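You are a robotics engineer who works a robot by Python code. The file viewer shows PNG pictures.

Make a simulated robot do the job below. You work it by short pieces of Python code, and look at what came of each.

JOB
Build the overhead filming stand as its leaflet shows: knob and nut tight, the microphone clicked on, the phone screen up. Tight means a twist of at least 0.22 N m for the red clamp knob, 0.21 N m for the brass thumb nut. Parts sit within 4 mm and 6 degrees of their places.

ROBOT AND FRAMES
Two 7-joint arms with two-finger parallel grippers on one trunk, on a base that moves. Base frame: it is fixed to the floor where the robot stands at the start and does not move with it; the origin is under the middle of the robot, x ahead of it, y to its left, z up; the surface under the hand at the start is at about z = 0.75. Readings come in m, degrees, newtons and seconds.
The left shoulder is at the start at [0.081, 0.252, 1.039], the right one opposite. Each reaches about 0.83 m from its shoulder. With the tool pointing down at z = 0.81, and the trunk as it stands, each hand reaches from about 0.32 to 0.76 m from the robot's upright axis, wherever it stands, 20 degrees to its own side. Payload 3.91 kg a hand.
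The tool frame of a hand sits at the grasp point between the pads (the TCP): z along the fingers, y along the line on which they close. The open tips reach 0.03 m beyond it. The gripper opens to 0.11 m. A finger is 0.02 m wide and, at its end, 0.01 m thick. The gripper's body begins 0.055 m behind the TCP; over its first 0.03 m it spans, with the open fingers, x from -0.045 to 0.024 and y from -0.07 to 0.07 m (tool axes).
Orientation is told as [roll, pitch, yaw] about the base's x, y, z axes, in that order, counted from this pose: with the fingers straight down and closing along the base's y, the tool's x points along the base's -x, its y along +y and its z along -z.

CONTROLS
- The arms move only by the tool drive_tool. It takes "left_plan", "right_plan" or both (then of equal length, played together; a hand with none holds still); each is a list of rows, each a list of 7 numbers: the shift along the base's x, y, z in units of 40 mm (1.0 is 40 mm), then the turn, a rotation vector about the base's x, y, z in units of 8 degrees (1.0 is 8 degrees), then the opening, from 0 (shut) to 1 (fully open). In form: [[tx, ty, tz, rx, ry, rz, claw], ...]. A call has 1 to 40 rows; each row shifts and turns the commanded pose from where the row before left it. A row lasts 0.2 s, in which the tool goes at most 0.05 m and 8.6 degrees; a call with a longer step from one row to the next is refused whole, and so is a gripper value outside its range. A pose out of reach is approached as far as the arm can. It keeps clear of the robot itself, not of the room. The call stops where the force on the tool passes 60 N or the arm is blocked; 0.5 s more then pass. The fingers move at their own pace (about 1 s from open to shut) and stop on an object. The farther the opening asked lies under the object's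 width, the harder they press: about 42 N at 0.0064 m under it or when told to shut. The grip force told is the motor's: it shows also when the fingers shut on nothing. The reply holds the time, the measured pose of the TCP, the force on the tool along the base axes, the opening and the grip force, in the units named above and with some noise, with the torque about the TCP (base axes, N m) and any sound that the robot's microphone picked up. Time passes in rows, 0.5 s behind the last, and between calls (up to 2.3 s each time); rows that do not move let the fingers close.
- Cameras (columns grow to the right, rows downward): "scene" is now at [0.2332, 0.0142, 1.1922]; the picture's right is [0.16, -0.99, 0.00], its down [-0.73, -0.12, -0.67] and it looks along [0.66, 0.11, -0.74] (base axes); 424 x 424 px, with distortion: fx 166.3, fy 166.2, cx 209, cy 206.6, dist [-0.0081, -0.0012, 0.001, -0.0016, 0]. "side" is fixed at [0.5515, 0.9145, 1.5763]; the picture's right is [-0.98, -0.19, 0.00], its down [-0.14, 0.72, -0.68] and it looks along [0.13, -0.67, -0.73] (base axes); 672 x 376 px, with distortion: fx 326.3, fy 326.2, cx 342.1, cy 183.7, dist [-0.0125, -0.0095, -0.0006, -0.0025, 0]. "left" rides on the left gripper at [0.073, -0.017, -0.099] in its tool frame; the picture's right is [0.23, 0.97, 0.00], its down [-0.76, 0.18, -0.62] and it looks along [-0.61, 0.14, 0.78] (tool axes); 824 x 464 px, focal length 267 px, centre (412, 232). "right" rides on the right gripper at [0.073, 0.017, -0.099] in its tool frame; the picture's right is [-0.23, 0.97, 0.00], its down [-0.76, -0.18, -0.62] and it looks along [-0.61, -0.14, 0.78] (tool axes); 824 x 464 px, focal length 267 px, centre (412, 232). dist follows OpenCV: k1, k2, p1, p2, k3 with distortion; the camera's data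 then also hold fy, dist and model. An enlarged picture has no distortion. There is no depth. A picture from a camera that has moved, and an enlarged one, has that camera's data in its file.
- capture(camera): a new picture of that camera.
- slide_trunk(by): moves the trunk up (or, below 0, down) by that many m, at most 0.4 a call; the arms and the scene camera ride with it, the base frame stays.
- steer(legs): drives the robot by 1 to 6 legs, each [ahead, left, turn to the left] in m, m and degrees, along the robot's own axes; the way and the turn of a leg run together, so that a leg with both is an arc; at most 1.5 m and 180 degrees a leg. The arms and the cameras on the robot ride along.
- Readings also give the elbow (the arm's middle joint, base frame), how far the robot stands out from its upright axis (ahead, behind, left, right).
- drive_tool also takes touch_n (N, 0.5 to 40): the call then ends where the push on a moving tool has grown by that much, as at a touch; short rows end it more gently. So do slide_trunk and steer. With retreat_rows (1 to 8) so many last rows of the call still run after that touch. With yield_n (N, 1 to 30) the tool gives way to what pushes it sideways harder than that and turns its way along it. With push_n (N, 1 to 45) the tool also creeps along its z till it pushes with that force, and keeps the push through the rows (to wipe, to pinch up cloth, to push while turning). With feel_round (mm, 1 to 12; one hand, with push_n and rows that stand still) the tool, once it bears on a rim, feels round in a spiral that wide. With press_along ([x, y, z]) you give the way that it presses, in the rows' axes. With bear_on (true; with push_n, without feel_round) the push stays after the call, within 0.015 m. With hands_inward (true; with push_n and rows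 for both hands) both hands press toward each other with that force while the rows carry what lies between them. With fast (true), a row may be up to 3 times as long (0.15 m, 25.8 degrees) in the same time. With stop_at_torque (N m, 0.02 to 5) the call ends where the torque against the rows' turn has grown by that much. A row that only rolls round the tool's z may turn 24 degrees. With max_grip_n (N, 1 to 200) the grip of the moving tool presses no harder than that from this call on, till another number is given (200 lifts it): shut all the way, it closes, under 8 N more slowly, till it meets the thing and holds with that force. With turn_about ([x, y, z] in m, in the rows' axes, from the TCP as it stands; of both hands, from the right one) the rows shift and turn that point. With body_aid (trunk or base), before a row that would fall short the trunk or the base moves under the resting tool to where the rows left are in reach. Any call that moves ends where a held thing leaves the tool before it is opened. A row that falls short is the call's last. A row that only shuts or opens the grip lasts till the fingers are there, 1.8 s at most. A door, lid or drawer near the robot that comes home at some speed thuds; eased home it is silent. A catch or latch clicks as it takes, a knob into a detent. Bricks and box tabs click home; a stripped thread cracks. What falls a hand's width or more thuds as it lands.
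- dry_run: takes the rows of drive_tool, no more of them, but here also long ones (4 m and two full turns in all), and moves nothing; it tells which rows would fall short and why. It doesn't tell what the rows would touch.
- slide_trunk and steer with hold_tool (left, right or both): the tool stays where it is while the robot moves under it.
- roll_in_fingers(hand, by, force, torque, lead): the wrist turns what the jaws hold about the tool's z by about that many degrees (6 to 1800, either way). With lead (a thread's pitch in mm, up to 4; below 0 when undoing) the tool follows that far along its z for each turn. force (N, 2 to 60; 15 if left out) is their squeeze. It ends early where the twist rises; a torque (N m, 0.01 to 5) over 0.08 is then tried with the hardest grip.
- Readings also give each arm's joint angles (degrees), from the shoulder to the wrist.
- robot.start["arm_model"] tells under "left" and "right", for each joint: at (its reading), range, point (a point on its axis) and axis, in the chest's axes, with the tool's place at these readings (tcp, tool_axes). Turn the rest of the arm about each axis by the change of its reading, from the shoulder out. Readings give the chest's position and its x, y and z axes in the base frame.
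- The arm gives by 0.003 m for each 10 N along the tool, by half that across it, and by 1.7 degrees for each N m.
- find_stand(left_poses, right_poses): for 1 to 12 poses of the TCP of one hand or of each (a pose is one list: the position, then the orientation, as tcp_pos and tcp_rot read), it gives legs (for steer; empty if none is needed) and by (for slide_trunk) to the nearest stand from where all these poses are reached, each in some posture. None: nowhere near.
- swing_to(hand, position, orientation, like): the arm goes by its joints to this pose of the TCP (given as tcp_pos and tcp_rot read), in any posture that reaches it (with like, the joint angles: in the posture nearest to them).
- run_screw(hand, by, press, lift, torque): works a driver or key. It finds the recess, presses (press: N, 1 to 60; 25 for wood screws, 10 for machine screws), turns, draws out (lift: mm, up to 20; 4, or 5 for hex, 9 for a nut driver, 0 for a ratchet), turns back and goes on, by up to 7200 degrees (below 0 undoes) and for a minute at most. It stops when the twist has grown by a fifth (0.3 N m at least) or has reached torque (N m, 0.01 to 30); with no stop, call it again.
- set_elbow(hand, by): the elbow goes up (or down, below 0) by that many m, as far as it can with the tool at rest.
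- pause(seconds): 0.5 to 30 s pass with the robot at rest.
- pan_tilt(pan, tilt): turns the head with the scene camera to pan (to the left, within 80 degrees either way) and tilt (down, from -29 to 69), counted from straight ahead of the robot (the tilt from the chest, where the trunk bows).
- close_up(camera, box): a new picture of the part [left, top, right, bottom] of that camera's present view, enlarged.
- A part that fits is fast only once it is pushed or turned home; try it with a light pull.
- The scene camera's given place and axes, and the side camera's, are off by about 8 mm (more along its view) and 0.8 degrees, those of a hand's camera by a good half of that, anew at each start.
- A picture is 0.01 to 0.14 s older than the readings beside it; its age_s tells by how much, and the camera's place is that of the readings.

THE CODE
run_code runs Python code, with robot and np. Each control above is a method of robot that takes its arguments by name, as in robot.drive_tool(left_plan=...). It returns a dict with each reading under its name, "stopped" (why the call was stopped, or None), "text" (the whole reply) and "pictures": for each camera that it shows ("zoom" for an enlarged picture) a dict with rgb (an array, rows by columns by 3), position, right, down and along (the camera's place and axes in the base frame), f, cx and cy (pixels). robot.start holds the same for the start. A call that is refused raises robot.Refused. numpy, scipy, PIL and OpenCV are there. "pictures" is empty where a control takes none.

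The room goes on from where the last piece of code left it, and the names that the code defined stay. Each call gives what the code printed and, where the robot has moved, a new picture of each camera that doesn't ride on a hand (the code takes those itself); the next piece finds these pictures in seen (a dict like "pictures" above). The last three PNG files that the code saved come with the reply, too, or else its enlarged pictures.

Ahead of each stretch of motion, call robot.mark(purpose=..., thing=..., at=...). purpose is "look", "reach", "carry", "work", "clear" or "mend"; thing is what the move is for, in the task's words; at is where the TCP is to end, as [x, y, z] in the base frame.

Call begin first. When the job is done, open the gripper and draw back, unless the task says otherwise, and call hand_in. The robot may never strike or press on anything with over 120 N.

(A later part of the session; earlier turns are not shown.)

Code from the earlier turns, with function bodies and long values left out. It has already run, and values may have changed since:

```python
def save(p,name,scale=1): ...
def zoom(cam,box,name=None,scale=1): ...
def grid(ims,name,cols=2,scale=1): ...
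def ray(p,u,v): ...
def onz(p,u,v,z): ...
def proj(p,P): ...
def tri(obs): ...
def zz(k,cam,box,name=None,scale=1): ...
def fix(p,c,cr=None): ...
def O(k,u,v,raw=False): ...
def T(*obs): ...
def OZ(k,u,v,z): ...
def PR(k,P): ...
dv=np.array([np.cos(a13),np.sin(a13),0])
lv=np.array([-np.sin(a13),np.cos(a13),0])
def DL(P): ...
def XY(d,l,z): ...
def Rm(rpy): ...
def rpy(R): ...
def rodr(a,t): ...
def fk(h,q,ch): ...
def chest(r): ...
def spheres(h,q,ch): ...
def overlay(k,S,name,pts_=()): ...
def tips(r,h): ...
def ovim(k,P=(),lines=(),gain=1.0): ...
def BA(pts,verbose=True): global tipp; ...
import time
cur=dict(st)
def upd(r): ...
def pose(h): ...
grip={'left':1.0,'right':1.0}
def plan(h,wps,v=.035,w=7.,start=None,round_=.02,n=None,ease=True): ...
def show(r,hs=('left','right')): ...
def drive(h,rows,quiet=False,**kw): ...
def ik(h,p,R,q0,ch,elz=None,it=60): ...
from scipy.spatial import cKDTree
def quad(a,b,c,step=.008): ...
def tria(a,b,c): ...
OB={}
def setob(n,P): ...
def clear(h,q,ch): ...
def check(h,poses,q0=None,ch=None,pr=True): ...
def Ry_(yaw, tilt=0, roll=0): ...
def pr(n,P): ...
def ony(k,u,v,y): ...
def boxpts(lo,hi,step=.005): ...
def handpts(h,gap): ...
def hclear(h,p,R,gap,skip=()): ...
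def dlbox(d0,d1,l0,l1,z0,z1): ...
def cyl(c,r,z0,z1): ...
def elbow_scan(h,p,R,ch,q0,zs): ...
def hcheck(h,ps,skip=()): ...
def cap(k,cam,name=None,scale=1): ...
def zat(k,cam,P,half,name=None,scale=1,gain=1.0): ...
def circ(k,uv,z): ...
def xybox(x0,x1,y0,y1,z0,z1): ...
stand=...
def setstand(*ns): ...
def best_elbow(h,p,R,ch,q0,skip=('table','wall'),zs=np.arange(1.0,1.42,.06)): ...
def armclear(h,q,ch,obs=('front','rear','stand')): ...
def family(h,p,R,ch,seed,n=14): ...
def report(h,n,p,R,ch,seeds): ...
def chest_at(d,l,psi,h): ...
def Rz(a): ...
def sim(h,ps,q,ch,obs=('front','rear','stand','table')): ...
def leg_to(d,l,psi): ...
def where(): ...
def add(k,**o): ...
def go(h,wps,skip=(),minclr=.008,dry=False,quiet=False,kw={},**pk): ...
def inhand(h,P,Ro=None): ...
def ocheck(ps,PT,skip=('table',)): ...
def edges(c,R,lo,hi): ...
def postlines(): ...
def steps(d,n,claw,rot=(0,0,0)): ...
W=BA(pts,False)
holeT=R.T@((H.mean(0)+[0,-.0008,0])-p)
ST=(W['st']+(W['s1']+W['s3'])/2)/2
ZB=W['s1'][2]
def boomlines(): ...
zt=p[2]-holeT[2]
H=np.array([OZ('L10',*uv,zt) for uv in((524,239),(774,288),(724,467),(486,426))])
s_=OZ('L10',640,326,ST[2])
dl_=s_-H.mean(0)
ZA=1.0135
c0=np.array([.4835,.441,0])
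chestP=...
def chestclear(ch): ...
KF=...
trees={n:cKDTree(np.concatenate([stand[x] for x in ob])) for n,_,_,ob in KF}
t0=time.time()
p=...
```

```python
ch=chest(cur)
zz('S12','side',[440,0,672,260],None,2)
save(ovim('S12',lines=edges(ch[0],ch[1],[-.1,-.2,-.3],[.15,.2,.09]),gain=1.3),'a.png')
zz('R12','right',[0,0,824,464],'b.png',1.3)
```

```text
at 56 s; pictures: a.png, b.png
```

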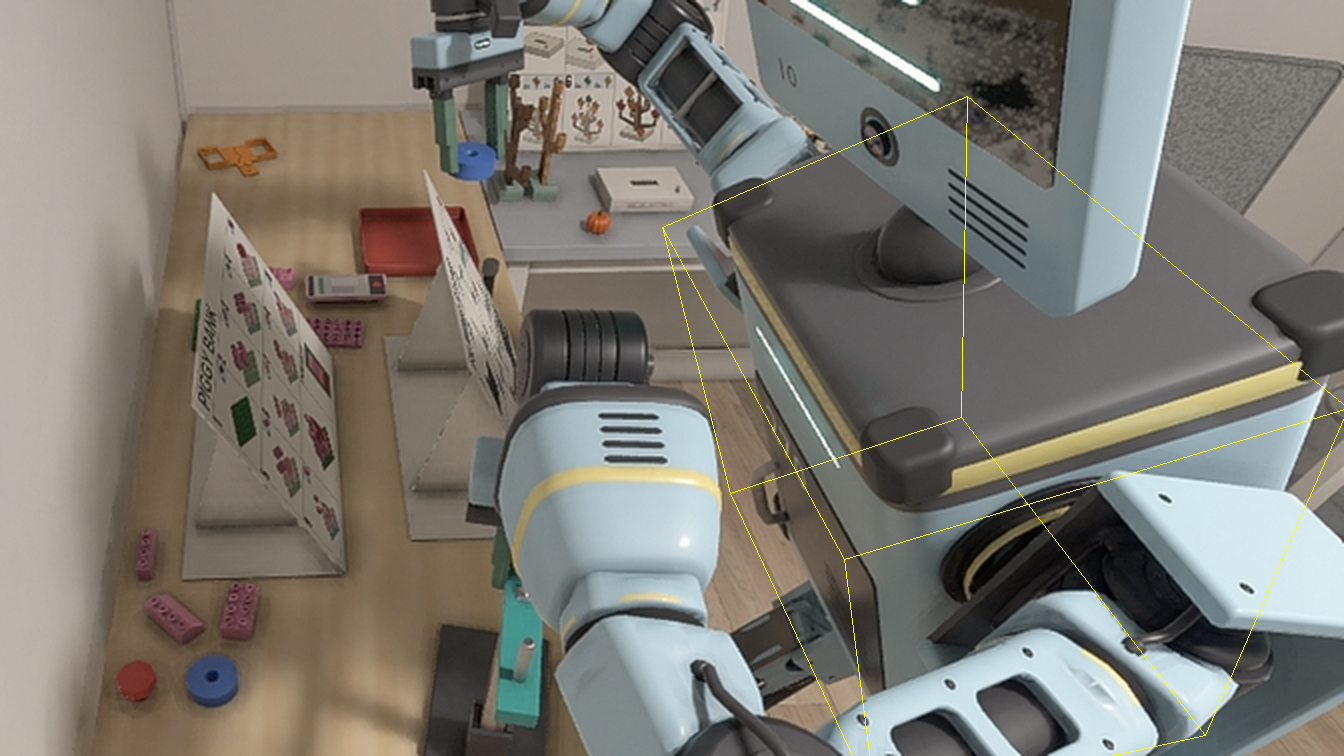

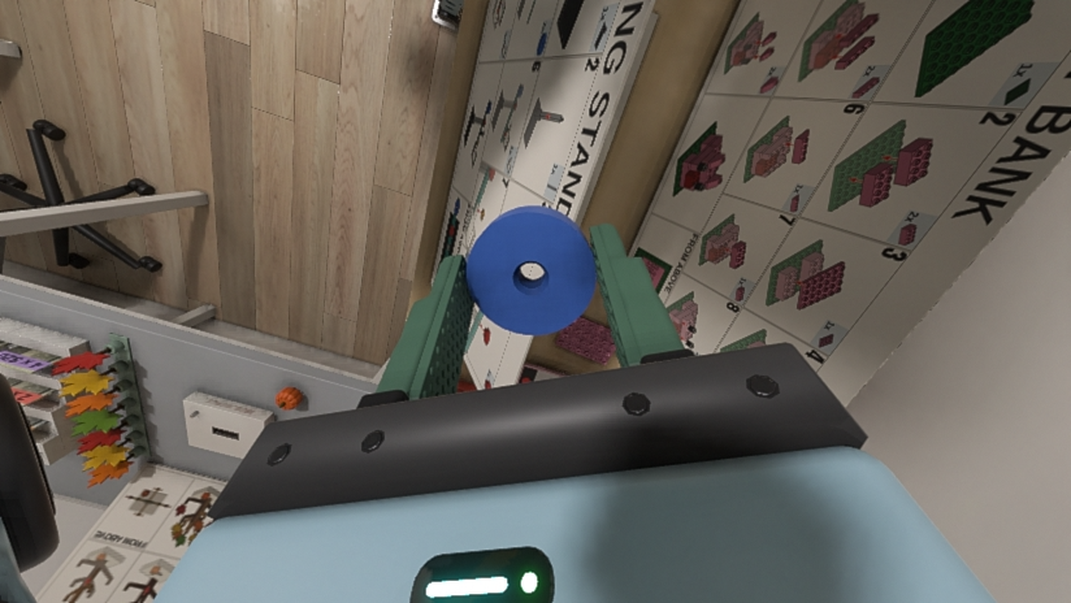

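```python
robot.mark(purpose='clear',thing='teal arm (boom)',at=list(map(float,pose('left')[0]+[0,0,.07])))
r=drive('left',[[0,0,0,0,0,0,.30],[0,0,0,0,0,0,.48]])
zat('C13','scene',ST+[0,-.06,-.02],.19,None,2.2); save(ovim('C13',lines=boomlines()),'a.png')
zat('L13','left',ST+[0,0,-.01],.025,None,1.2); save(ovim('L13',P=[ST],gain=1.5),'b.png')
```

```text
stopped: None
left joints allow a turn about the tool's z of: [160.0, -200.0]
left [0.484  0.4218 1.0337] [-0.3 -0.1 90.2] [0.5 0.6 0.1] [ 0.02 -0.05  0.05] 0.0526 0.1 [126.8  30.  -83.5 122.2 -77.   95.1  -9.2] [0.4054 0.7184 1.1888] DL [0.5662 0.3026 1.0337]
at 57 s; pictures: scene, side, a.png, b.png
```

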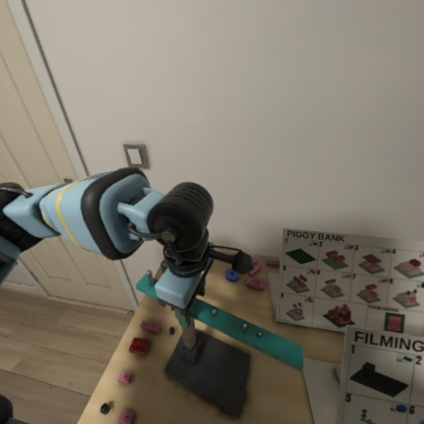

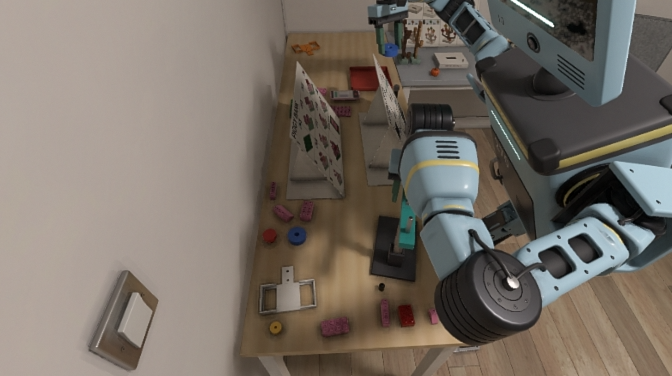

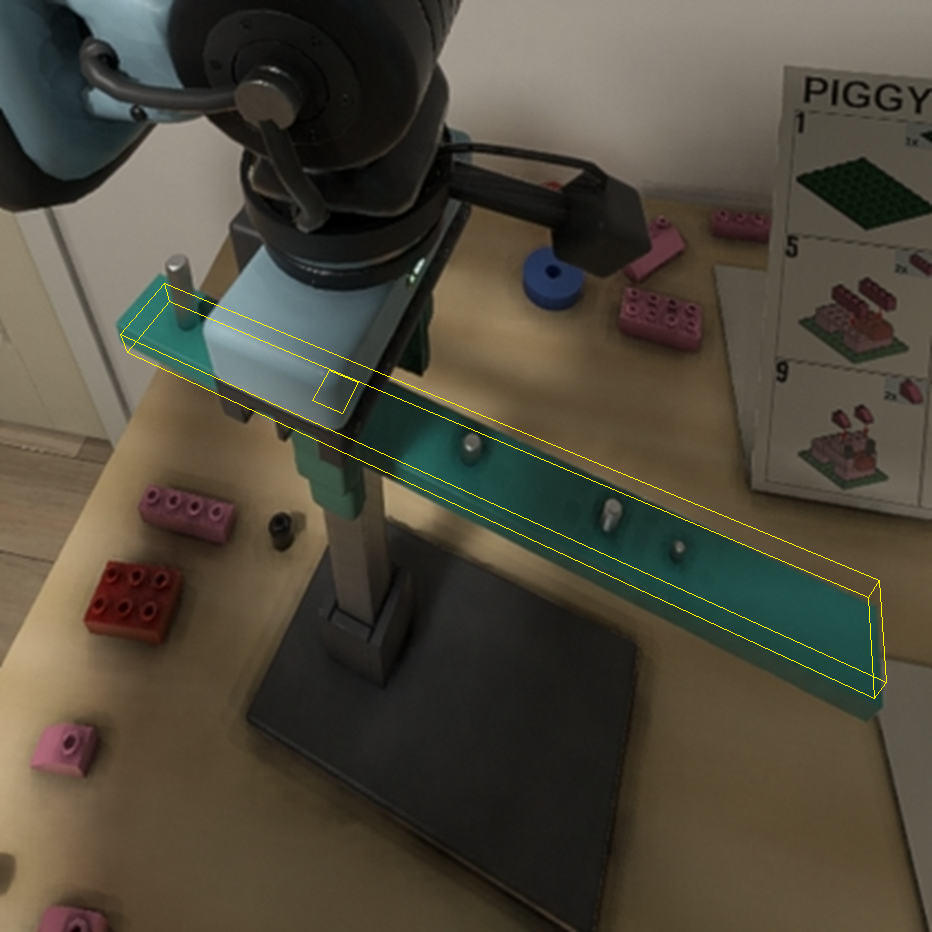

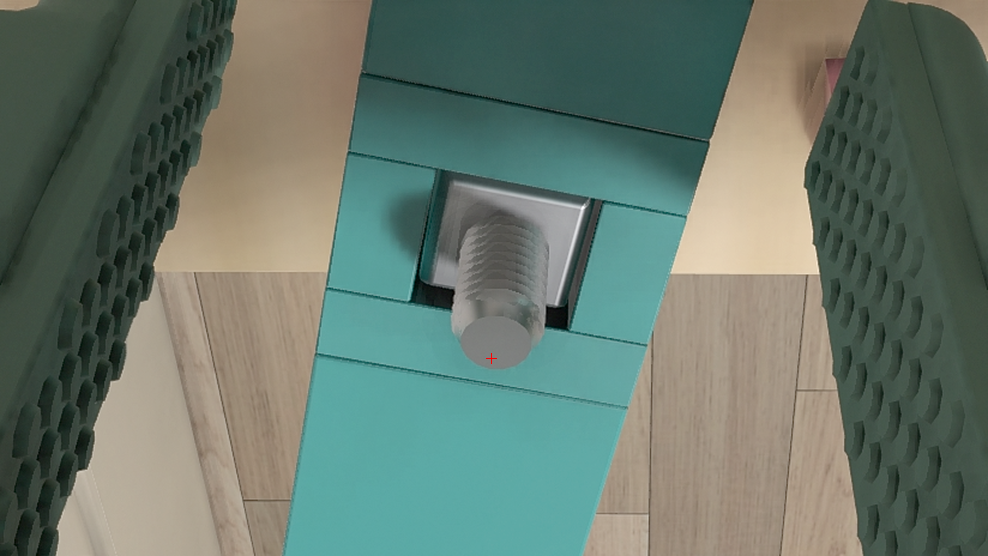

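```python
r=upd(robot.slide_trunk(by=.07)); show(r); where(); print(np.degrees(np.arcsin(-cur['chest axes'][0][2])))
setstand('base','post','boom')
def predict(d,l,psi):
    x,y,hd=cur['robot x, y, heading']; c=chest(cur); Rr=Rz(12.95+psi-hd); f=lambda P: XY(d,l,0)+Rr@(np.array(P)-[x,y,0])
    return (f(c[0]),Rr@c[1]),f,Rr
def drivecheck(d,l,psi,n=5):
    x,y,hd=cur['robot x, y, heading']; d0,l0,_=DL(np.array([x,y,0])); best={}
    for t in np.linspace(0,1,n):
        ch,f,Rr=predict(d0+(d-d0)*t,l0+(l-l0)*t,hd-12.95+(psi-hd+12.95)*t)
        for k,v in chestclear(ch).items(): best['chest-'+k]=min(best.get('chest-'+k,9),v)
        for h in('left','right'):
            for k,(v,s) in clear(h,np.array(cur[h+'_joint angles']),ch).items(): best[h+'-'+k]=min(best.get(h+'-'+k,9),v)
            p,R=pose(h)
            for k,v in hclear(h,f(p),Rr@R,cur[h+'_finger_gap']).items(): best[h+'hand-'+k]=min(best.get(h+'hand-'+k,9),v)
    print({k:v for k,v in best.items() if v<.1}); return ch
chF=drivecheck(.29,.17,-15)
for n,p,R,ob in KF:
    OB['stand']=trees[n]; report('left',n,p,R,chF,[[115,10,-120,60,-70,60,-120 if n!='crP' else -40]])
setstand('base','post','boom')
```

```text
stopped: None
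left [0.4826 0.4225 1.1013] [-0.3 -0.1 89.9] [ 0.9  0.6 -0.7] [0.05 0.03 0.  ] 0.0526 0.0 [104.6  27.8 -72.2 117.9 -85.  105.7 -12.3] [0.3889 0.7063 1.208 ] DL [0.565  0.3036 1.1013]
right [ 0.5868 -0.0682  1.2162] [  0.1  15.1 -46.3] [ 0.5 -0.7 -2.2] [-0.03 -0.08  0.01] 0.053 41.6 [131.8  75.6 -85.8 101.9 -60.9 114.9 -84.5] [ 0.397  -0.2676  1.2572] DL [ 0.5566 -0.198   1.2162]
robot DL [0.1898 0.2223] psi -0.5499999999999989 chest [0.155, 0.26, 1.2192] [-0.468, 0.047]
17.589788246781655
{'chest-table': 0.066, 'lefthand-stand': 0.045}
   knobP 1.16:72 1.15:59 1.13:45 1.11:29 1.09:13 1.07:-3 1.05:-21 1.03:-37 1.01:-46 1.00:-34 best [ 103   15 -136   51  -59   51 -138]
   wP 1.20:90 1.18:82 1.15:65 1.12:47 1.09:29 1.06:12 1.04:-4 1.01:-16 0.98:-28 0.96:-30 0.95:-24 best [ 110   17 -143   76  -70   41 -117]
   crP 1.19:95 1.16:84 1.14:72 1.11:61 1.08:50 1.06:38 1.03:27 1.00:17 0.98:7 0.96:-2 0.94:-11 best [ 106   37 -135   78  -79   45  -34]
   nutP 1.18:107 1.16:103 1.14:99 1.12:94 1.10:89 1.08:84 1.05:76 1.03:66 1.01:54 0.98:41 best [ 104   51 -133   71  -75   47 -150]
at 58 s; pictures: scene, side
```

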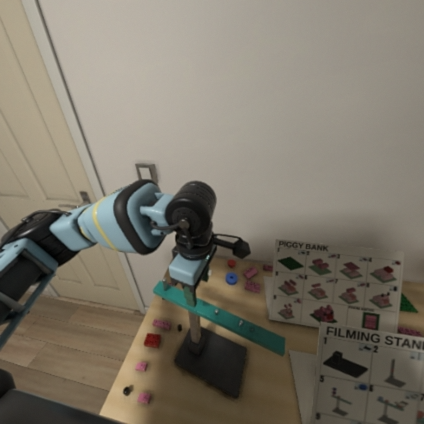

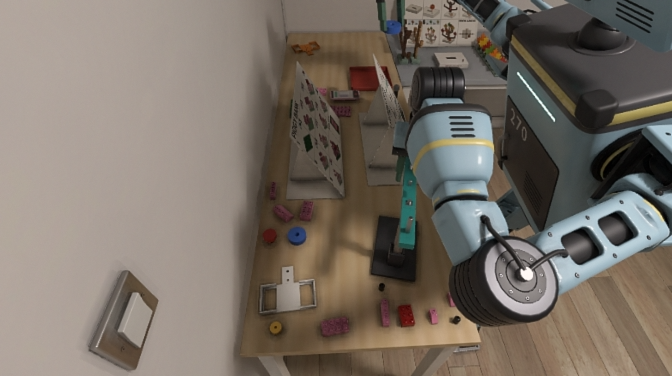

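```python
FST=(.285,.155,-12)
drivecheck(*FST)
kn=W['knob'].copy()
robot.mark(purpose='reach',thing='red clamp knob',at=[float(kn[0]),float(kn[1]),.79])
r=upd(robot.steer(legs=[leg_to(*FST)])); show(r); where()
zat('C14','scene',kn,.05,'a.png',2.2)
zat('S14','side',kn,.02,'b.png',1.8)
```

```text
{'chest-table': 0.08, 'lefthand-stand': 0.045}
stopped: None
left [0.6169 0.3068 1.1026] [-0.2 -0.3 78.6] [0.9 0.9 0.7] [ 0.01  0.04 -0.01] 0.0526 0.1 [104.7  27.7 -72.3 117.7 -84.9 105.8 -12.4] [0.5808 0.6033 1.2045] DL [0.67   0.1607 1.1026]
right [ 0.6206 -0.1959  1.2162] [  0.2  15.1 -57.7] [ 0.2  0.4 -3.4] [-0.01  0.01 -0.01] 0.053 42.6 [131.9  75.6 -85.8 101.8 -60.8 115.  -84.5] [ 0.3924 -0.351   1.2622] DL [ 0.5609 -0.33    1.2162]
robot DL [0.2892 0.1531] psi -11.75 chest [0.2634, 0.2122, 1.2194] [-0.468, 0.046]
at 60 s; pictures: scene, side, a.png, b.png
```

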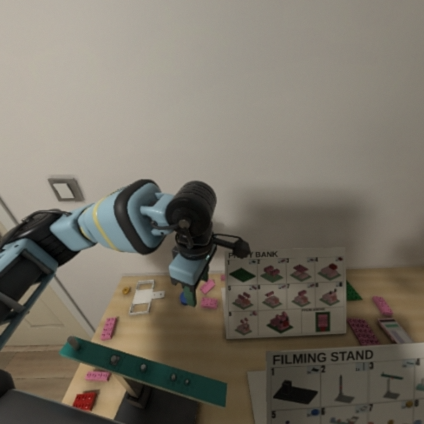

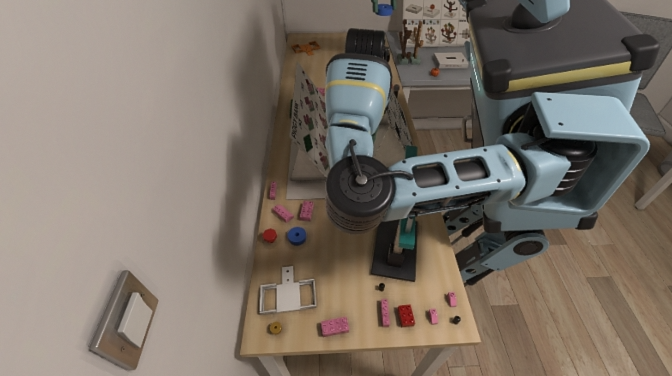

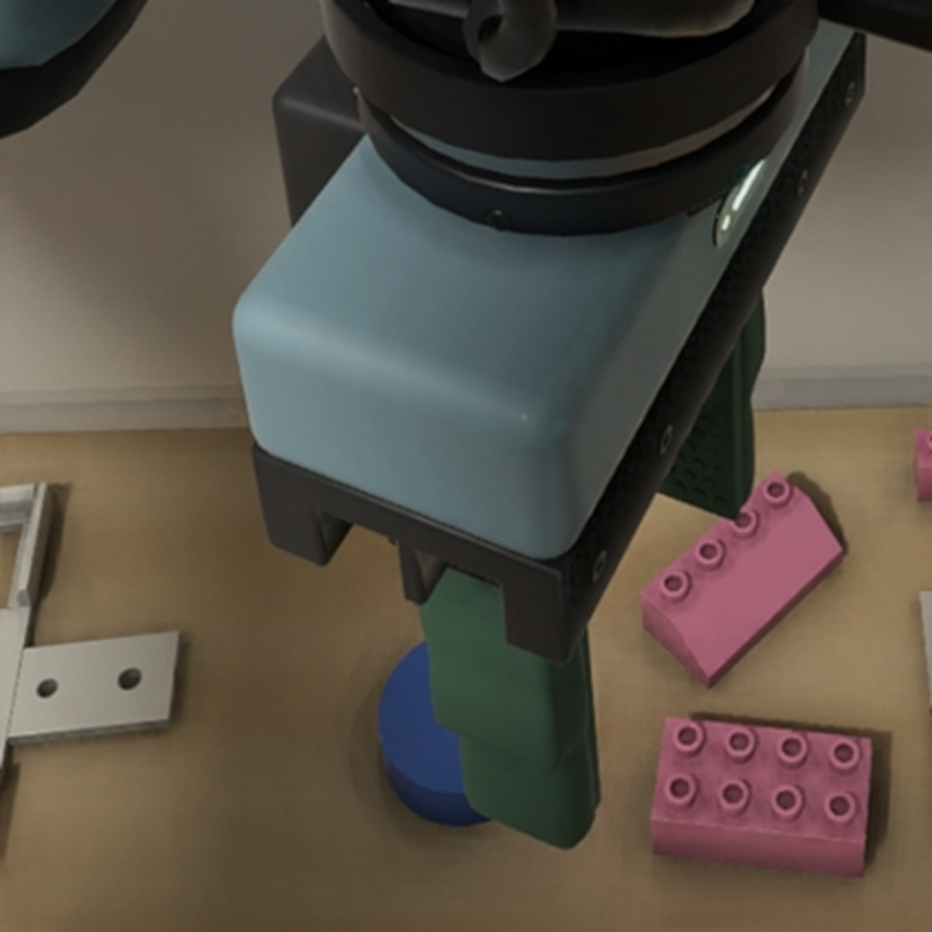

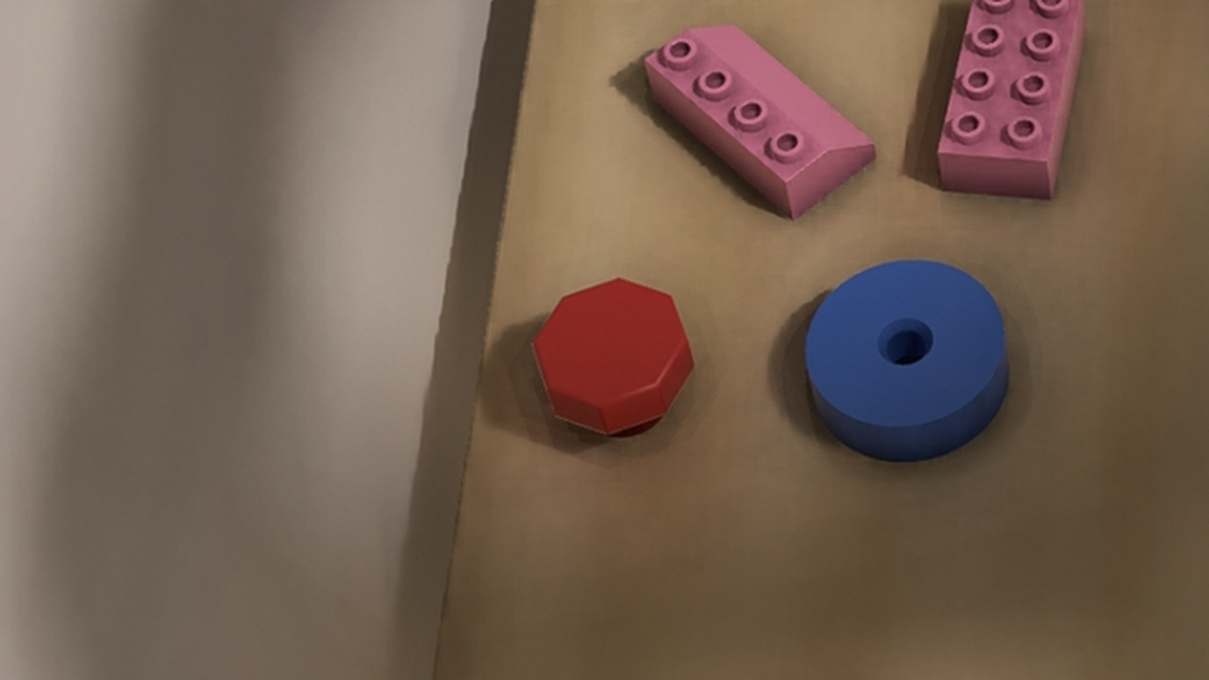

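```python
V=np.array([OZ('S14',*uv,.778) for uv in((619,278),(673,295),(688,340),(659,385),(601,405),(549,389),(534,343),(562,298))]); kc=V.mean(0)
ang=np.angle(np.sum(np.exp(8j*np.arctan2(V[:,1]-kc[1],V[:,0]-kc[0]))))/8; print(kc,np.linalg.norm(V-kc,axis=1).mean(),np.degrees(ang))
kyaw=np.degrees(ang)+22.5; print(kyaw)
setob('bricks',np.r_[dlbox(.865,.935,.10,.182,.75,.776),dlbox(.81,.85,.10,.17,.75,.776)]); setob('w1',cyl(W['w'],.027,.75,.77))
Rk=Ry_(kyaw); pk=np.array([kc[0],kc[1],.79])
wps=[(XY(.84,.235,1.03),Ry_(48),.5),(XY(.915,.231,.92),Rk,.5),(pk+[0,0,.06],Rk,.5)]
ps,rows=go('left',wps+[(pk,Rk,.5)],dry=True)
ch=chest(cur)
def trace(h,ps,q,ch,st_=2):
    Q,s=sim(h,ps,q,ch)
    for i in list(range(0,len(ps)-1,st_))+[len(ps)-1]:
        c=clear(h,Q[i],ch); print(i,'z%.3f'%ps[i][0][2],{k:c[k] for k in('stand','wall','rear')},'elb',DL(fk(h,Q[i],ch)[2][3]).round(3),Q[i].round().astype(int))
trace('left',ps,np.array(cur['left_joint angles']),ch)
report('left','knob',pk,Rk,ch,[[115,10,-120,60,-70,60,-120]])
```

```text
[0.8472 0.4312 0.778 ] 0.020469345091365332 12.293835682575617
34.79383568257562
15 rows err 0.000 clr (0.002, 'stand', 'up', 14) margin [66 39 64 27 58  9 53] step 12 end [  83   16  -83   43 -106   73 -119]
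hand {'wall': (0.006, 12), 'bricks': (0.01, 13), 'w1': (0.036, 14)}
0 z1.098 {'stand': (0.101, 'up'), 'wall': (0.217, 'fore'), 'rear': (0.191, 'body')} elb [0.7   0.462 1.204] [104  29 -73 117 -86 106 -17]
2 z1.074 {'stand': (0.096, 'up'), 'wall': (0.182, 'body'), 'rear': (0.154, 'body')} elb [0.693 0.486 1.191] [101  33 -74 110 -91 104 -39]
4 z1.049 {'stand': (0.094, 'up'), 'wall': (0.127, 'body'), 'rear': (0.129, 'body')} elb [0.688 0.499 1.182] [100  36 -75 100 -95 101 -61]
6 z1.016 {'stand': (0.086, 'up'), 'wall': (0.078, 'body'), 'rear': (0.117, 'body')} elb [0.688 0.496 1.172] [ 98  35 -77  89 -98  97 -82]
8 z0.961 {'stand': (0.065, 'up'), 'wall': (0.041, 'wr'), 'rear': (0.094, 'cam')} elb [0.692 0.472 1.152] [  95   31  -79   76 -102   91  -97]
10 z0.901 {'stand': (0.042, 'up'), 'wall': (0.014, 'wr'), 'rear': (0.081, 'cam')} elb [0.693 0.441 1.128] [  91   25  -81   62 -104   84 -109]
12 z0.833 {'stand': (0.017, 'up'), 'wall': (0.009, 'wr'), 'rear': (0.088, 'cam')} elb [0.687 0.415 1.099] [  86   20  -83   52 -106   77 -115]
14 z0.790 {'stand': (0.002, 'up'), 'wall': (0.01, 'body'), 'rear': (0.097, 'cam')} elb [0.68  0.394 1.08 ] [  83   16  -83   43 -106   73 -119]
   knob 1.15:60 1.14:48 1.12:35 1.10:21 1.09:7 1.07:-6 1.05:-18 1.04:-26 1.03:-24 1.02:-15 best [ 100   10 -137   43  -56   53 -122]
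at 60 s; pictures: none, as the robot has not moved
```

```python
sw=XY(.99,.615,1.16)
zat('C15','scene',sw,.08,'a.png',2.0); zat('S15','side',sw,.08,'b.png',1.6)
```

```text
at 60 s; pictures: a.png, b.png
```

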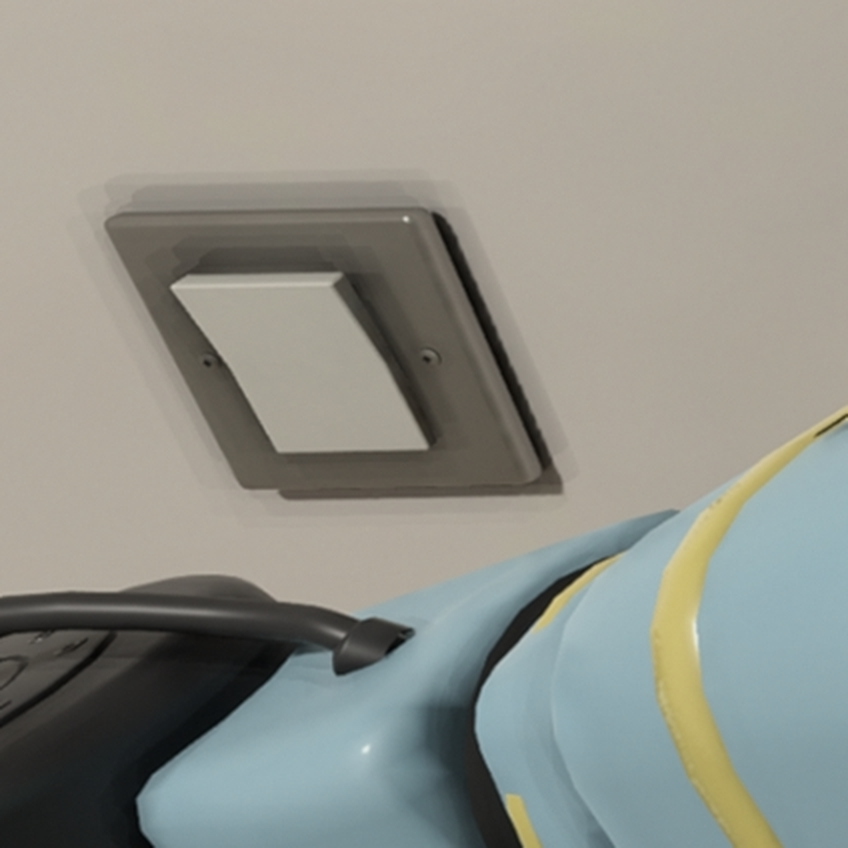

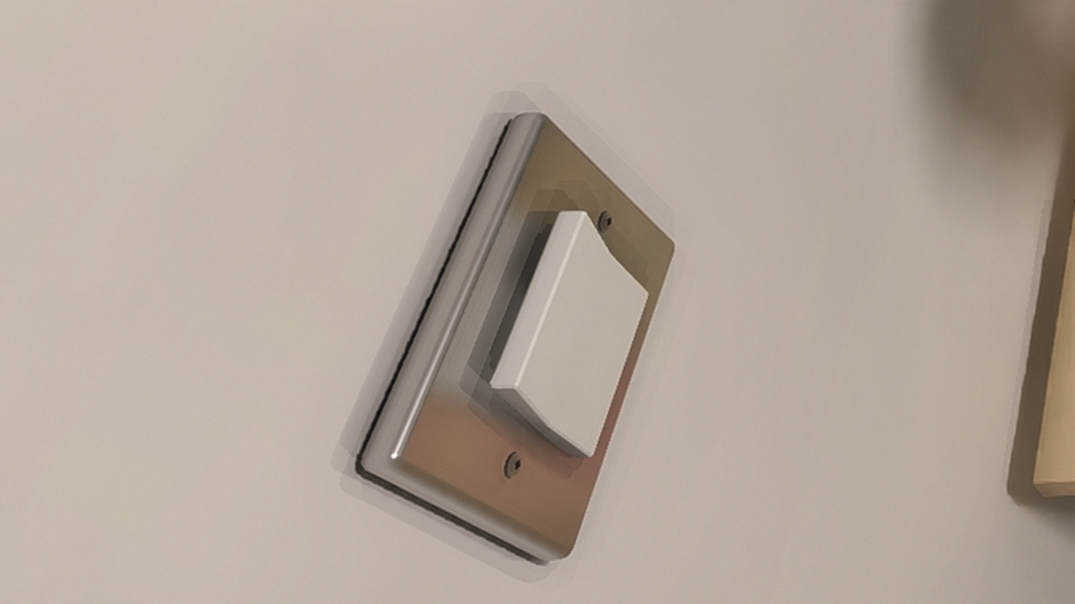

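```python
pr('screw1',T(('C15',207,362),('S15',517,464))); pr('screw2',T(('C15',428,358),('S15',607,221)))
pr('table back',OZ('S14',535,0,.751)); pr('table back',OZ('S14',435,680,.751))
p,R=pose('left'); q0=np.array(cur['left_joint angles']); ez=fk('left',q0,ch)[2][3][2]
for up in(.08,.12,.15):
    q,e=ik('left',p,R,q0,ch,elz=ez+up,it=100); print(up,q.round(),DL(fk('left',q,ch)[2][3])); trace('left',ps,q,ch,14)
```

```text
screw1 [0.7994 0.8548 1.1934] DL [0.9707 0.654  1.1934] [0.0001, 0.0001]
screw2 [0.8141 0.7949 1.193 ] DL [0.9715 0.5923 1.193 ] [0.0001, 0.0001]
table back [0.9195 0.303  0.751 ] DL [0.964  0.0892 0.751 ]
table back [0.8675 0.5221 0.751 ] DL [0.9624 0.3144 0.751 ]
0.08 [122.  30. -91. 118. -77.  90. -15.] [0.6906 0.4679 1.2872]
0 z1.098 {'stand': (0.144, 'up'), 'wall': (0.222, 'fore'), 'rear': (0.191, 'body')} elb [0.69  0.474 1.282] [121  31 -91 117 -78  90 -19]
14 z0.790 {'stand': (0.02, 'up'), 'wall': (0.01, 'body'), 'rear': (0.097, 'cam')} elb [0.689 0.391 1.102] [  89   16  -99   43  -92   67 -118]
0.12 [ 130.   29. -100.  118.  -72.   82.  -17.] [0.6789 0.4666 1.3272]
0 z1.098 {'stand': (0.15, 'body'), 'wall': (0.227, 'fore'), 'rear': (0.191, 'body')} elb [0.68  0.472 1.322] [ 130   30 -101  117  -73   82  -21]
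14 z0.790 {'stand': (0.029, 'up'), 'wall': (0.01, 'body'), 'rear': (0.097, 'cam')} elb [0.693 0.388 1.113] [  91   16 -107   43  -85   64 -118]
0.15 [ 137.   28. -108.  118.  -68.   76.  -19.] [0.6671 0.4619 1.3572]
0 z1.098 {'stand': (0.15, 'body'), 'wall': (0.232, 'fore'), 'rear': (0.191, 'body')} elb [0.669 0.467 1.351] [ 136   29 -108  117  -69   76  -23]
14 z0.790 {'stand': (0.035, 'up'), 'wall': (0.01, 'body'), 'rear': (0.097, 'cam')} elb [0.695 0.384 1.121] [  93   15 -113   43  -80   62 -118]
at 60 s; pictures: none, as the robot has not moved
```

```python
setob('wall',quad(XY(.98,.9,.75),XY(.98,-.9,.75),XY(.98,.9,1.4),.006))
def handpts(h,gap):
    g=gap/2; P=[]
    for s in(-1,1):
        for lo,hi in (([-.01,g,.005],[.01,g+.01,.03]),([-.011,g,-.055],[.011,g+.015,.005])):
            B=boxpts(np.array(lo),np.array(hi)); B[:,1]*=s; P.append(B)
    nf=sum(len(x) for x in P); w=max(.061,g+.015)
    P.append(boxpts(np.array([-.028,-w,-.075]),np.array([.024,w,-.055]),.008)); P.append(boxpts(np.array([-.024,-.061,-.115]),np.array([.024,.061,-.075]),.008)); P.append(boxpts(np.array([-.045,-.035,-.125]),np.array([-.024,.035,-.07]),.008))
    cy=-.017 if h=='left' else .017
    P.append(boxpts(np.array([.06,cy-.02,-.13]),np.array([.098,cy+.02,-.088]),.008))
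    return np.concatenate(P),nf
Rkt=Ry_(kyaw,12); gk=np.array([kc[0],kc[1],.771]); pkt=gk-Rkt[:,2]*.022
g2=gk-.018*dv+.016*lv; pk2=g2+[0,0,.022]
wps=[(XY(.82,.24,1.02),Ry_(48,6),.5),(pkt+[0,0,.12]-.015*dv,Rkt,.48),(pkt+[0,0,.045],Rkt,.48),(pkt,Rkt,.48)]
ps,rows=plan('left',wps); ps2,_=plan('left',[(g2-Rkt[:,2]*.022,Rkt,.35),(pk2,Rk,.45)],start=(pkt,Rkt)); hcheck('left',ps+ps2)
for up in(.12,.17):
    q,e=ik('left',p,R,q0,ch,elz=ez+up,it=100); print(up,q.round(),DL(fk('left',q,ch)[2][3])); trace('left',ps+ps2,q,ch,3)
```

```text
hand {'wall': (0.021, 18), 'bricks': (0.01, 14), 'w1': (0.028, 16)}
0.12 [ 130.   29. -100.  118.  -72.   82.  -17.] [0.6789 0.4666 1.3272]
0 z1.097 {'stand': (0.148, 'body'), 'wall': (0.218, 'fore'), 'rear': (0.191, 'body')} elb [0.68  0.471 1.322] [ 130   30 -101  117  -73   82  -21]
3 z1.056 {'stand': (0.151, 'up'), 'wall': (0.157, 'body'), 'rear': (0.139, 'body')} elb [0.681 0.496 1.29 ] [ 124   35 -105  109  -82   82  -48]
6 z1.005 {'stand': (0.137, 'up'), 'wall': (0.093, 'body'), 'rear': (0.108, 'body')} elb [0.686 0.5   1.26 ] [ 119   35 -109   97  -89   79  -74]
9 z0.927 {'stand': (0.11, 'up'), 'wall': (0.045, 'body'), 'rear': (0.079, 'cam')} elb [0.701 0.461 1.216] [ 110   29 -112   82  -96   70  -89]
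12 z0.834 {'stand': (0.063, 'up'), 'wall': (0.021, 'body'), 'rear': (0.075, 'cam')} elb [0.702 0.424 1.158] [ 100   22 -114   66  -99   61  -96]
15 z0.793 {'stand': (0.044, 'up'), 'wall': (0.026, 'body'), 'rear': (0.087, 'cam')} elb [0.697 0.419 1.134] [  95   21 -114   62 -100   57  -97]
18 z0.793 {'stand': (0.037, 'up'), 'wall': (0.016, 'wr'), 'rear': (0.104, 'cam')} elb [0.694 0.423 1.124] [  93   22 -109   55  -87   62 -112]
0.17 [ 141.   26. -113.  118.  -65.   72.  -21.] [0.6577 0.4567 1.3772]
0 z1.097 {'stand': (0.148, 'body'), 'wall': (0.225, 'body'), 'rear': (0.191, 'body')} elb [0.66  0.461 1.372] [ 141   27 -113  117  -67   72  -25]
3 z1.056 {'stand': (0.166, 'body'), 'wall': (0.157, 'body'), 'rear': (0.139, 'body')} elb [0.671 0.484 1.335] [ 134   31 -118  109  -75   73  -50]
6 z1.005 {'stand': (0.154, 'up'), 'wall': (0.093, 'body'), 'rear': (0.108, 'body')} elb [0.683 0.486 1.298] [ 127   32 -121   97  -82   70  -75]
9 z0.927 {'stand': (0.125, 'up'), 'wall': (0.045, 'body'), 'rear': (0.079, 'cam')} elb [0.702 0.447 1.247] [ 117   26 -123   82  -89   63  -88]
12 z0.834 {'stand': (0.08, 'up'), 'wall': (0.021, 'body'), 'rear': (0.075, 'cam')} elb [0.706 0.411 1.181] [ 105   19 -124   66  -91   55  -95]
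15 z0.793 {'stand': (0.06, 'up'), 'wall': (0.026, 'body'), 'rear': (0.087, 'cam')} elb [0.702 0.406 1.154] [ 100   18 -125   62  -91   52  -96]
18 z0.793 {'stand': (0.049, 'up'), 'wall': (0.016, 'wr'), 'rear': (0.104, 'cam')} elb [0.699 0.415 1.141] [  97   20 -119   55  -79   58 -112]
at 60 s; pictures: none, as the robot has not moved
```

```python
robot.mark(purpose='reach',thing='red clamp knob',at=list(map(float,pkt)))
r=upd(robot.set_elbow(hand='left',by=.17)); show(r,('left',))
r=go('left',wps[:3]); where()
print(clear('left',np.array(cur['left_joint angles']),chest(cur)))
zat('L16','left',kc,.04,'a.png',1.5,1.2)
zat('S16','side',XY(.85,.25,.9),.16,'b.png',1.8)
```

```text
stopped: None
left [0.6161 0.3076 1.1013] [-0.3 -0.2 78.6] [ 1.2 -0.3 -0.3] [0.01 0.02 0.  ] 0.0526 0.0 [ 139.9   26.5 -111.7  117.6  -66.4   72.5  -20.8] [0.5371 0.5956 1.373 ] DL [0.6694 0.1617 1.1013]
13 rows err 0.000 clr (0.079, 'stand', 'up', 12) margin [31 42 24 27 73 41 76] step 10 end [ 104   19 -123   65  -91   56  -96]
hand {'wall': (0.022, 12), 'bricks': (0.032, 12), 'w1': (0.053, 12)}
stopped: None
left joints allow a turn about the tool's z of: [70.0, -260.0]
left [0.8444 0.4276 0.8382] [ -0.1 -12.1  34.7] [-0.2 -0.1 -0.1] [0.   0.02 0.  ] 0.0526 0.1 [ 104.8   19.3 -123.2   65.4  -91.1   56.1  -95.8] [0.5959 0.5575 1.1804] DL [0.9187 0.2275 0.8382]
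robot DL [0.2894 0.1529] psi -11.75 chest [0.2614, 0.2145, 1.2198] [-0.468, 0.046]
{'front': (0.283, 'cam'), 'rear': (0.074, 'cam'), 'wall': (0.021, 'body'), 'table': (0.139, 'body'), 'mic': (0.747, 'cam'), 'stand': (0.081, 'up'), 'bricks': (0.113, 'body'), 'w1': (0.122, 'body')}
at 65 s; pictures: scene, side, a.png, b.png
```

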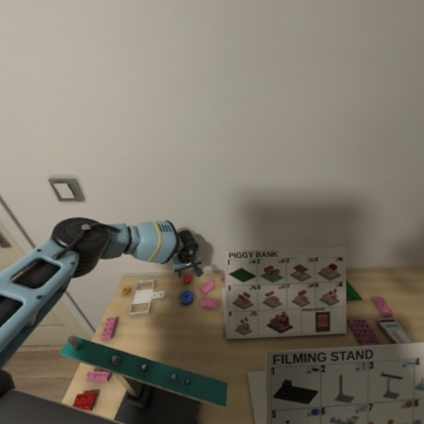

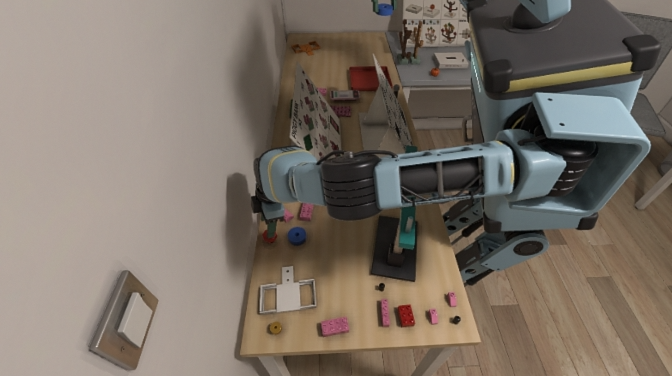

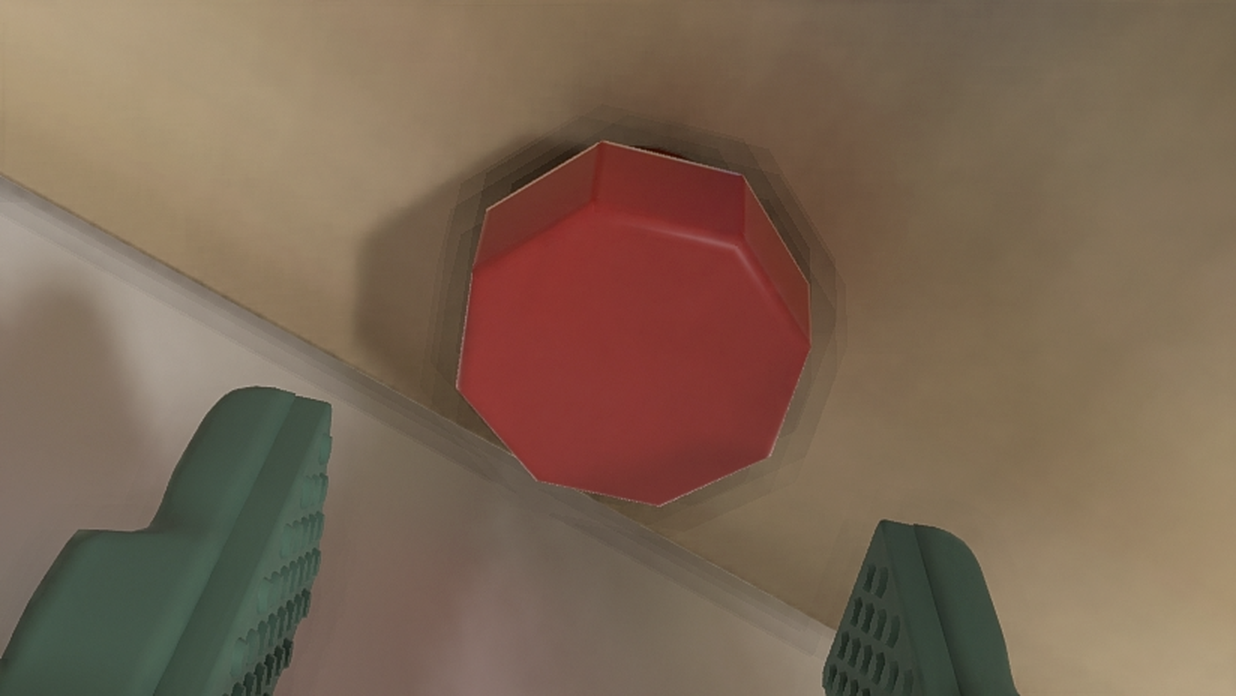

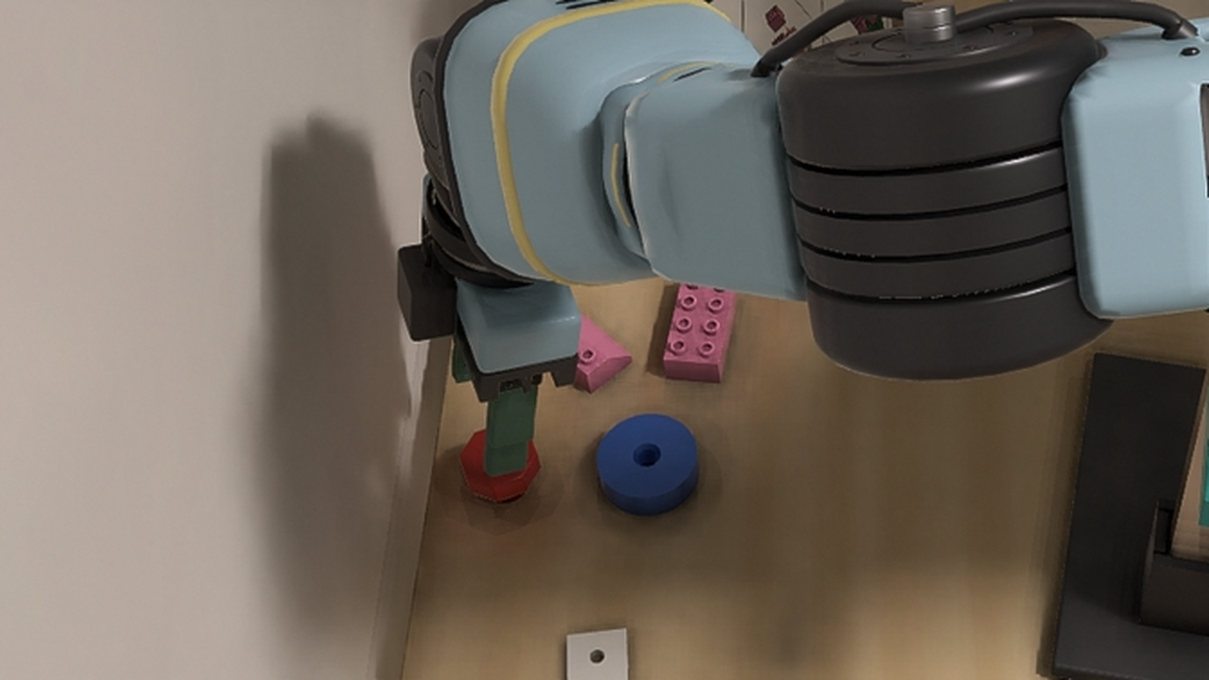

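```python
Lv=[(741,246),(811,347),(770,457),(659,506),(537,481),(456,387),(472,268),(596,205)]
Sv=[(688,340),(659,385),(601,405),(549,389),(534,343),(562,298),(619,278),(673,295)]
V=np.array([T(('L16',*a),('S14',*b))[0] for a,b in zip(Lv,Sv)]); kc=V.mean(0); print(kc,V[:,2],np.linalg.norm(V-kc,axis=1).mean())
V2=np.array([OZ('L16',*a,kc[2]) for a in Lv]); kc2=V2.mean(0); ang=np.angle(np.sum(np.exp(8j*np.arctan2(V2[:,1]-kc2[1],V2[:,0]-kc2[0]))))/8; print(kc2,np.linalg.norm(V2-kc2,axis=1).mean(),np.degrees(ang)+22.5)
print('head bottom',T(('L16',744,175),('S14',694,363)),T(('L16',809,283),('S14',664,414)))
gk=np.array([kc2[0],kc2[1],kc[2]-.007]); pkt=gk-Rkt[:,2]*.021
r=go('left',[(pkt,Rkt,.45)],v=.02)
r=drive('left',[[0,0,0,0,0,0,0.0]],max_grip_n=15)
p,R=pose('left')
robot.mark(purpose='work',thing='red clamp knob',at=list(map(float,p-.018*dv+.016*lv)))
r=drive('left',steps(-.018*dv+.016*lv+[0,0,.0003],3,0))
zat('L17','left',kc2-.018*dv+.016*lv,.04,'a.png',1.5,1.2)
```

```text
[0.8466 0.4326 0.7804] [0.781  0.7806 0.7809 0.7803 0.7805 0.7798 0.7797 0.7808] 0.02054138053747656
[0.8469 0.4326 0.7804] 0.02047377402821765 34.057028452746856
head bottom (array([0.8263, 0.428 , 0.7686]), [0.0, 0.0]) (array([0.8297, 0.444 , 0.7671]), [0.0, 0.0])
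4 rows err 0.000 clr (0.056, 'stand', 'up', 3) margin [66 40 23 56 72 60 74] step 2 end [  99   17 -124   58  -92   53  -98]
hand {'wall': (0.021, 0), 'bricks': (0.013, 3), 'w1': (0.037, 3)}
stopped: None
left joints allow a turn about the tool's z of: [70.0, -270.0]
left [0.8424 0.4307 0.7938] [  0.  -12.   34.7] [-1.2  0.  -0.5] [-0.04  0.05  0.  ] 0.0498 0.1 [  99.2   17.3 -123.4   59.4  -92.2   52.8  -97.3] [0.5924 0.5483 1.1509] DL [0.9175 0.231  0.7938]
stopped: None
left joints allow a turn about the tool's z of: [70.0, -270.0]
left [0.8425 0.4307 0.7935] [  0.1 -12.   34.5] [0.4 0.2 0. ] [-0.01  0.03  0.  ] 0.0406 12.4 [  99.1   17.2 -123.4   59.3  -92.1   52.9  -97.5] [0.5922 0.5474 1.1505] DL [0.9176 0.2309 0.7935]
stopped: None
left joints allow a turn about the tool's z of: [80.0, -270.0]
left [0.8206 0.443  0.794 ] [  0.1 -12.   34.5] [ 0.8  0.8 -0.8] [-0.05  0.01  0.03] 0.0406 12.0 [ 101.1   21.4 -125.2   67.7  -95.5   51.7  -92.3] [0.5907 0.5698 1.159 ] DL [0.899  0.2478 0.794 ]
at 68 s; pictures: scene, side, a.png
```

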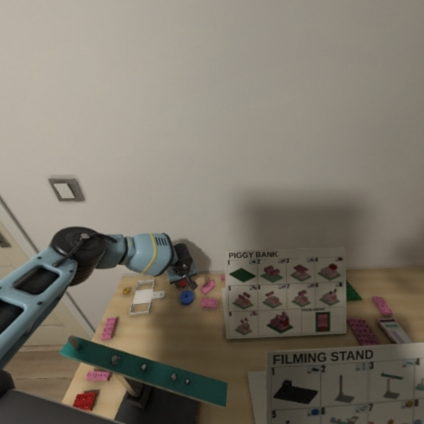

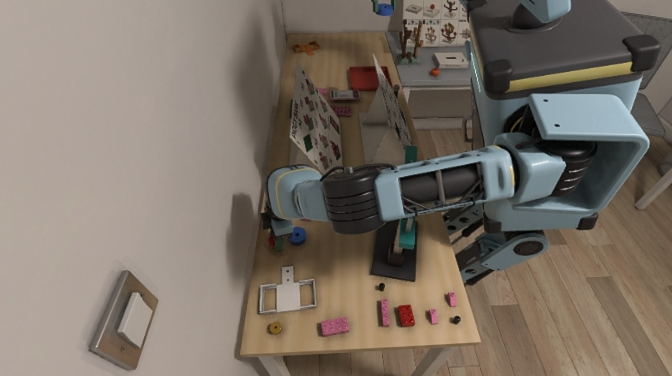

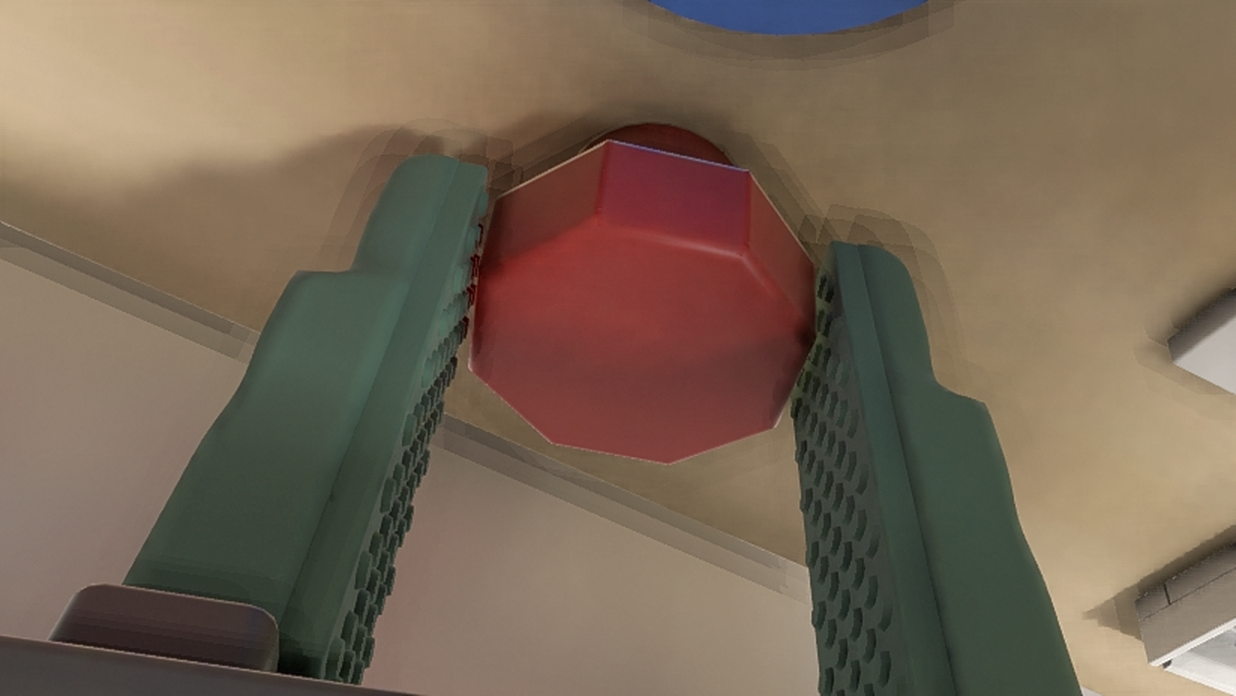

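```python
def octa(k,uv,z):
    V=np.array([OZ(k,*a,z) for a in uv]); c=V.mean(0); ang=np.angle(np.sum(np.exp(8j*np.arctan2(V[:,1]-c[1],V[:,0]-c[0]))))/8
    return c,np.linalg.norm(V-c,axis=1).mean(),np.degrees(ang)
k2,rr,an=octa('L17',[(597,221),(743,257),(817,343),(775,428),(669,463),(551,443),(468,367),(478,275)],.7804); print(k2,DL(k2),rr,an)
Rk=Ry_(34.3); pk=np.array([k2[0],k2[1],.7945]); grip['left']=.45
robot.mark(purpose='reach',thing='red clamp knob',at=list(map(float,pk)))
ps,rows=go('left',[(pk,Rk,.45)],dry=True,w=5)
r=drive('left',[[0,0,0,0,0,0,.45]]+rows,max_grip_n=200); print(pk)
zat('L18','left',k2,.035,'a.png',1.5,1.2); zat('S18','side',k2,.03,'b.png',1.6)
```

```text
[0.8251 0.4466 0.7804] [0.9042 0.2503 0.7804] 0.020336070946079577 11.439535288583736
4 rows err 0.000 clr (0.017, 'wall', 'wr', 3) margin [70 43 23 53 71 56 59] step 7 end [  97   20 -118   55  -80   59 -113]
hand {'wall': (0.021, 3), 'bricks': (0.028, 0), 'w1': (0.031, 0)}
stopped: None
left joints allow a turn about the tool's z of: [60.0, -290.0]
left [0.8265 0.4456 0.7955] [ 0.   0.2 34.7] [-0.2 -0.4  0.7] [ 0.04 -0.03  0.  ] 0.0496 0.1 [  96.6   20.7 -117.1   54.7  -79.8   59.  -112.9] [0.5844 0.5651 1.1392] DL [0.9053 0.249  0.7955]
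[0.8251 0.4466 0.7945]
at 70 s; pictures: scene, side, a.png, b.png
```

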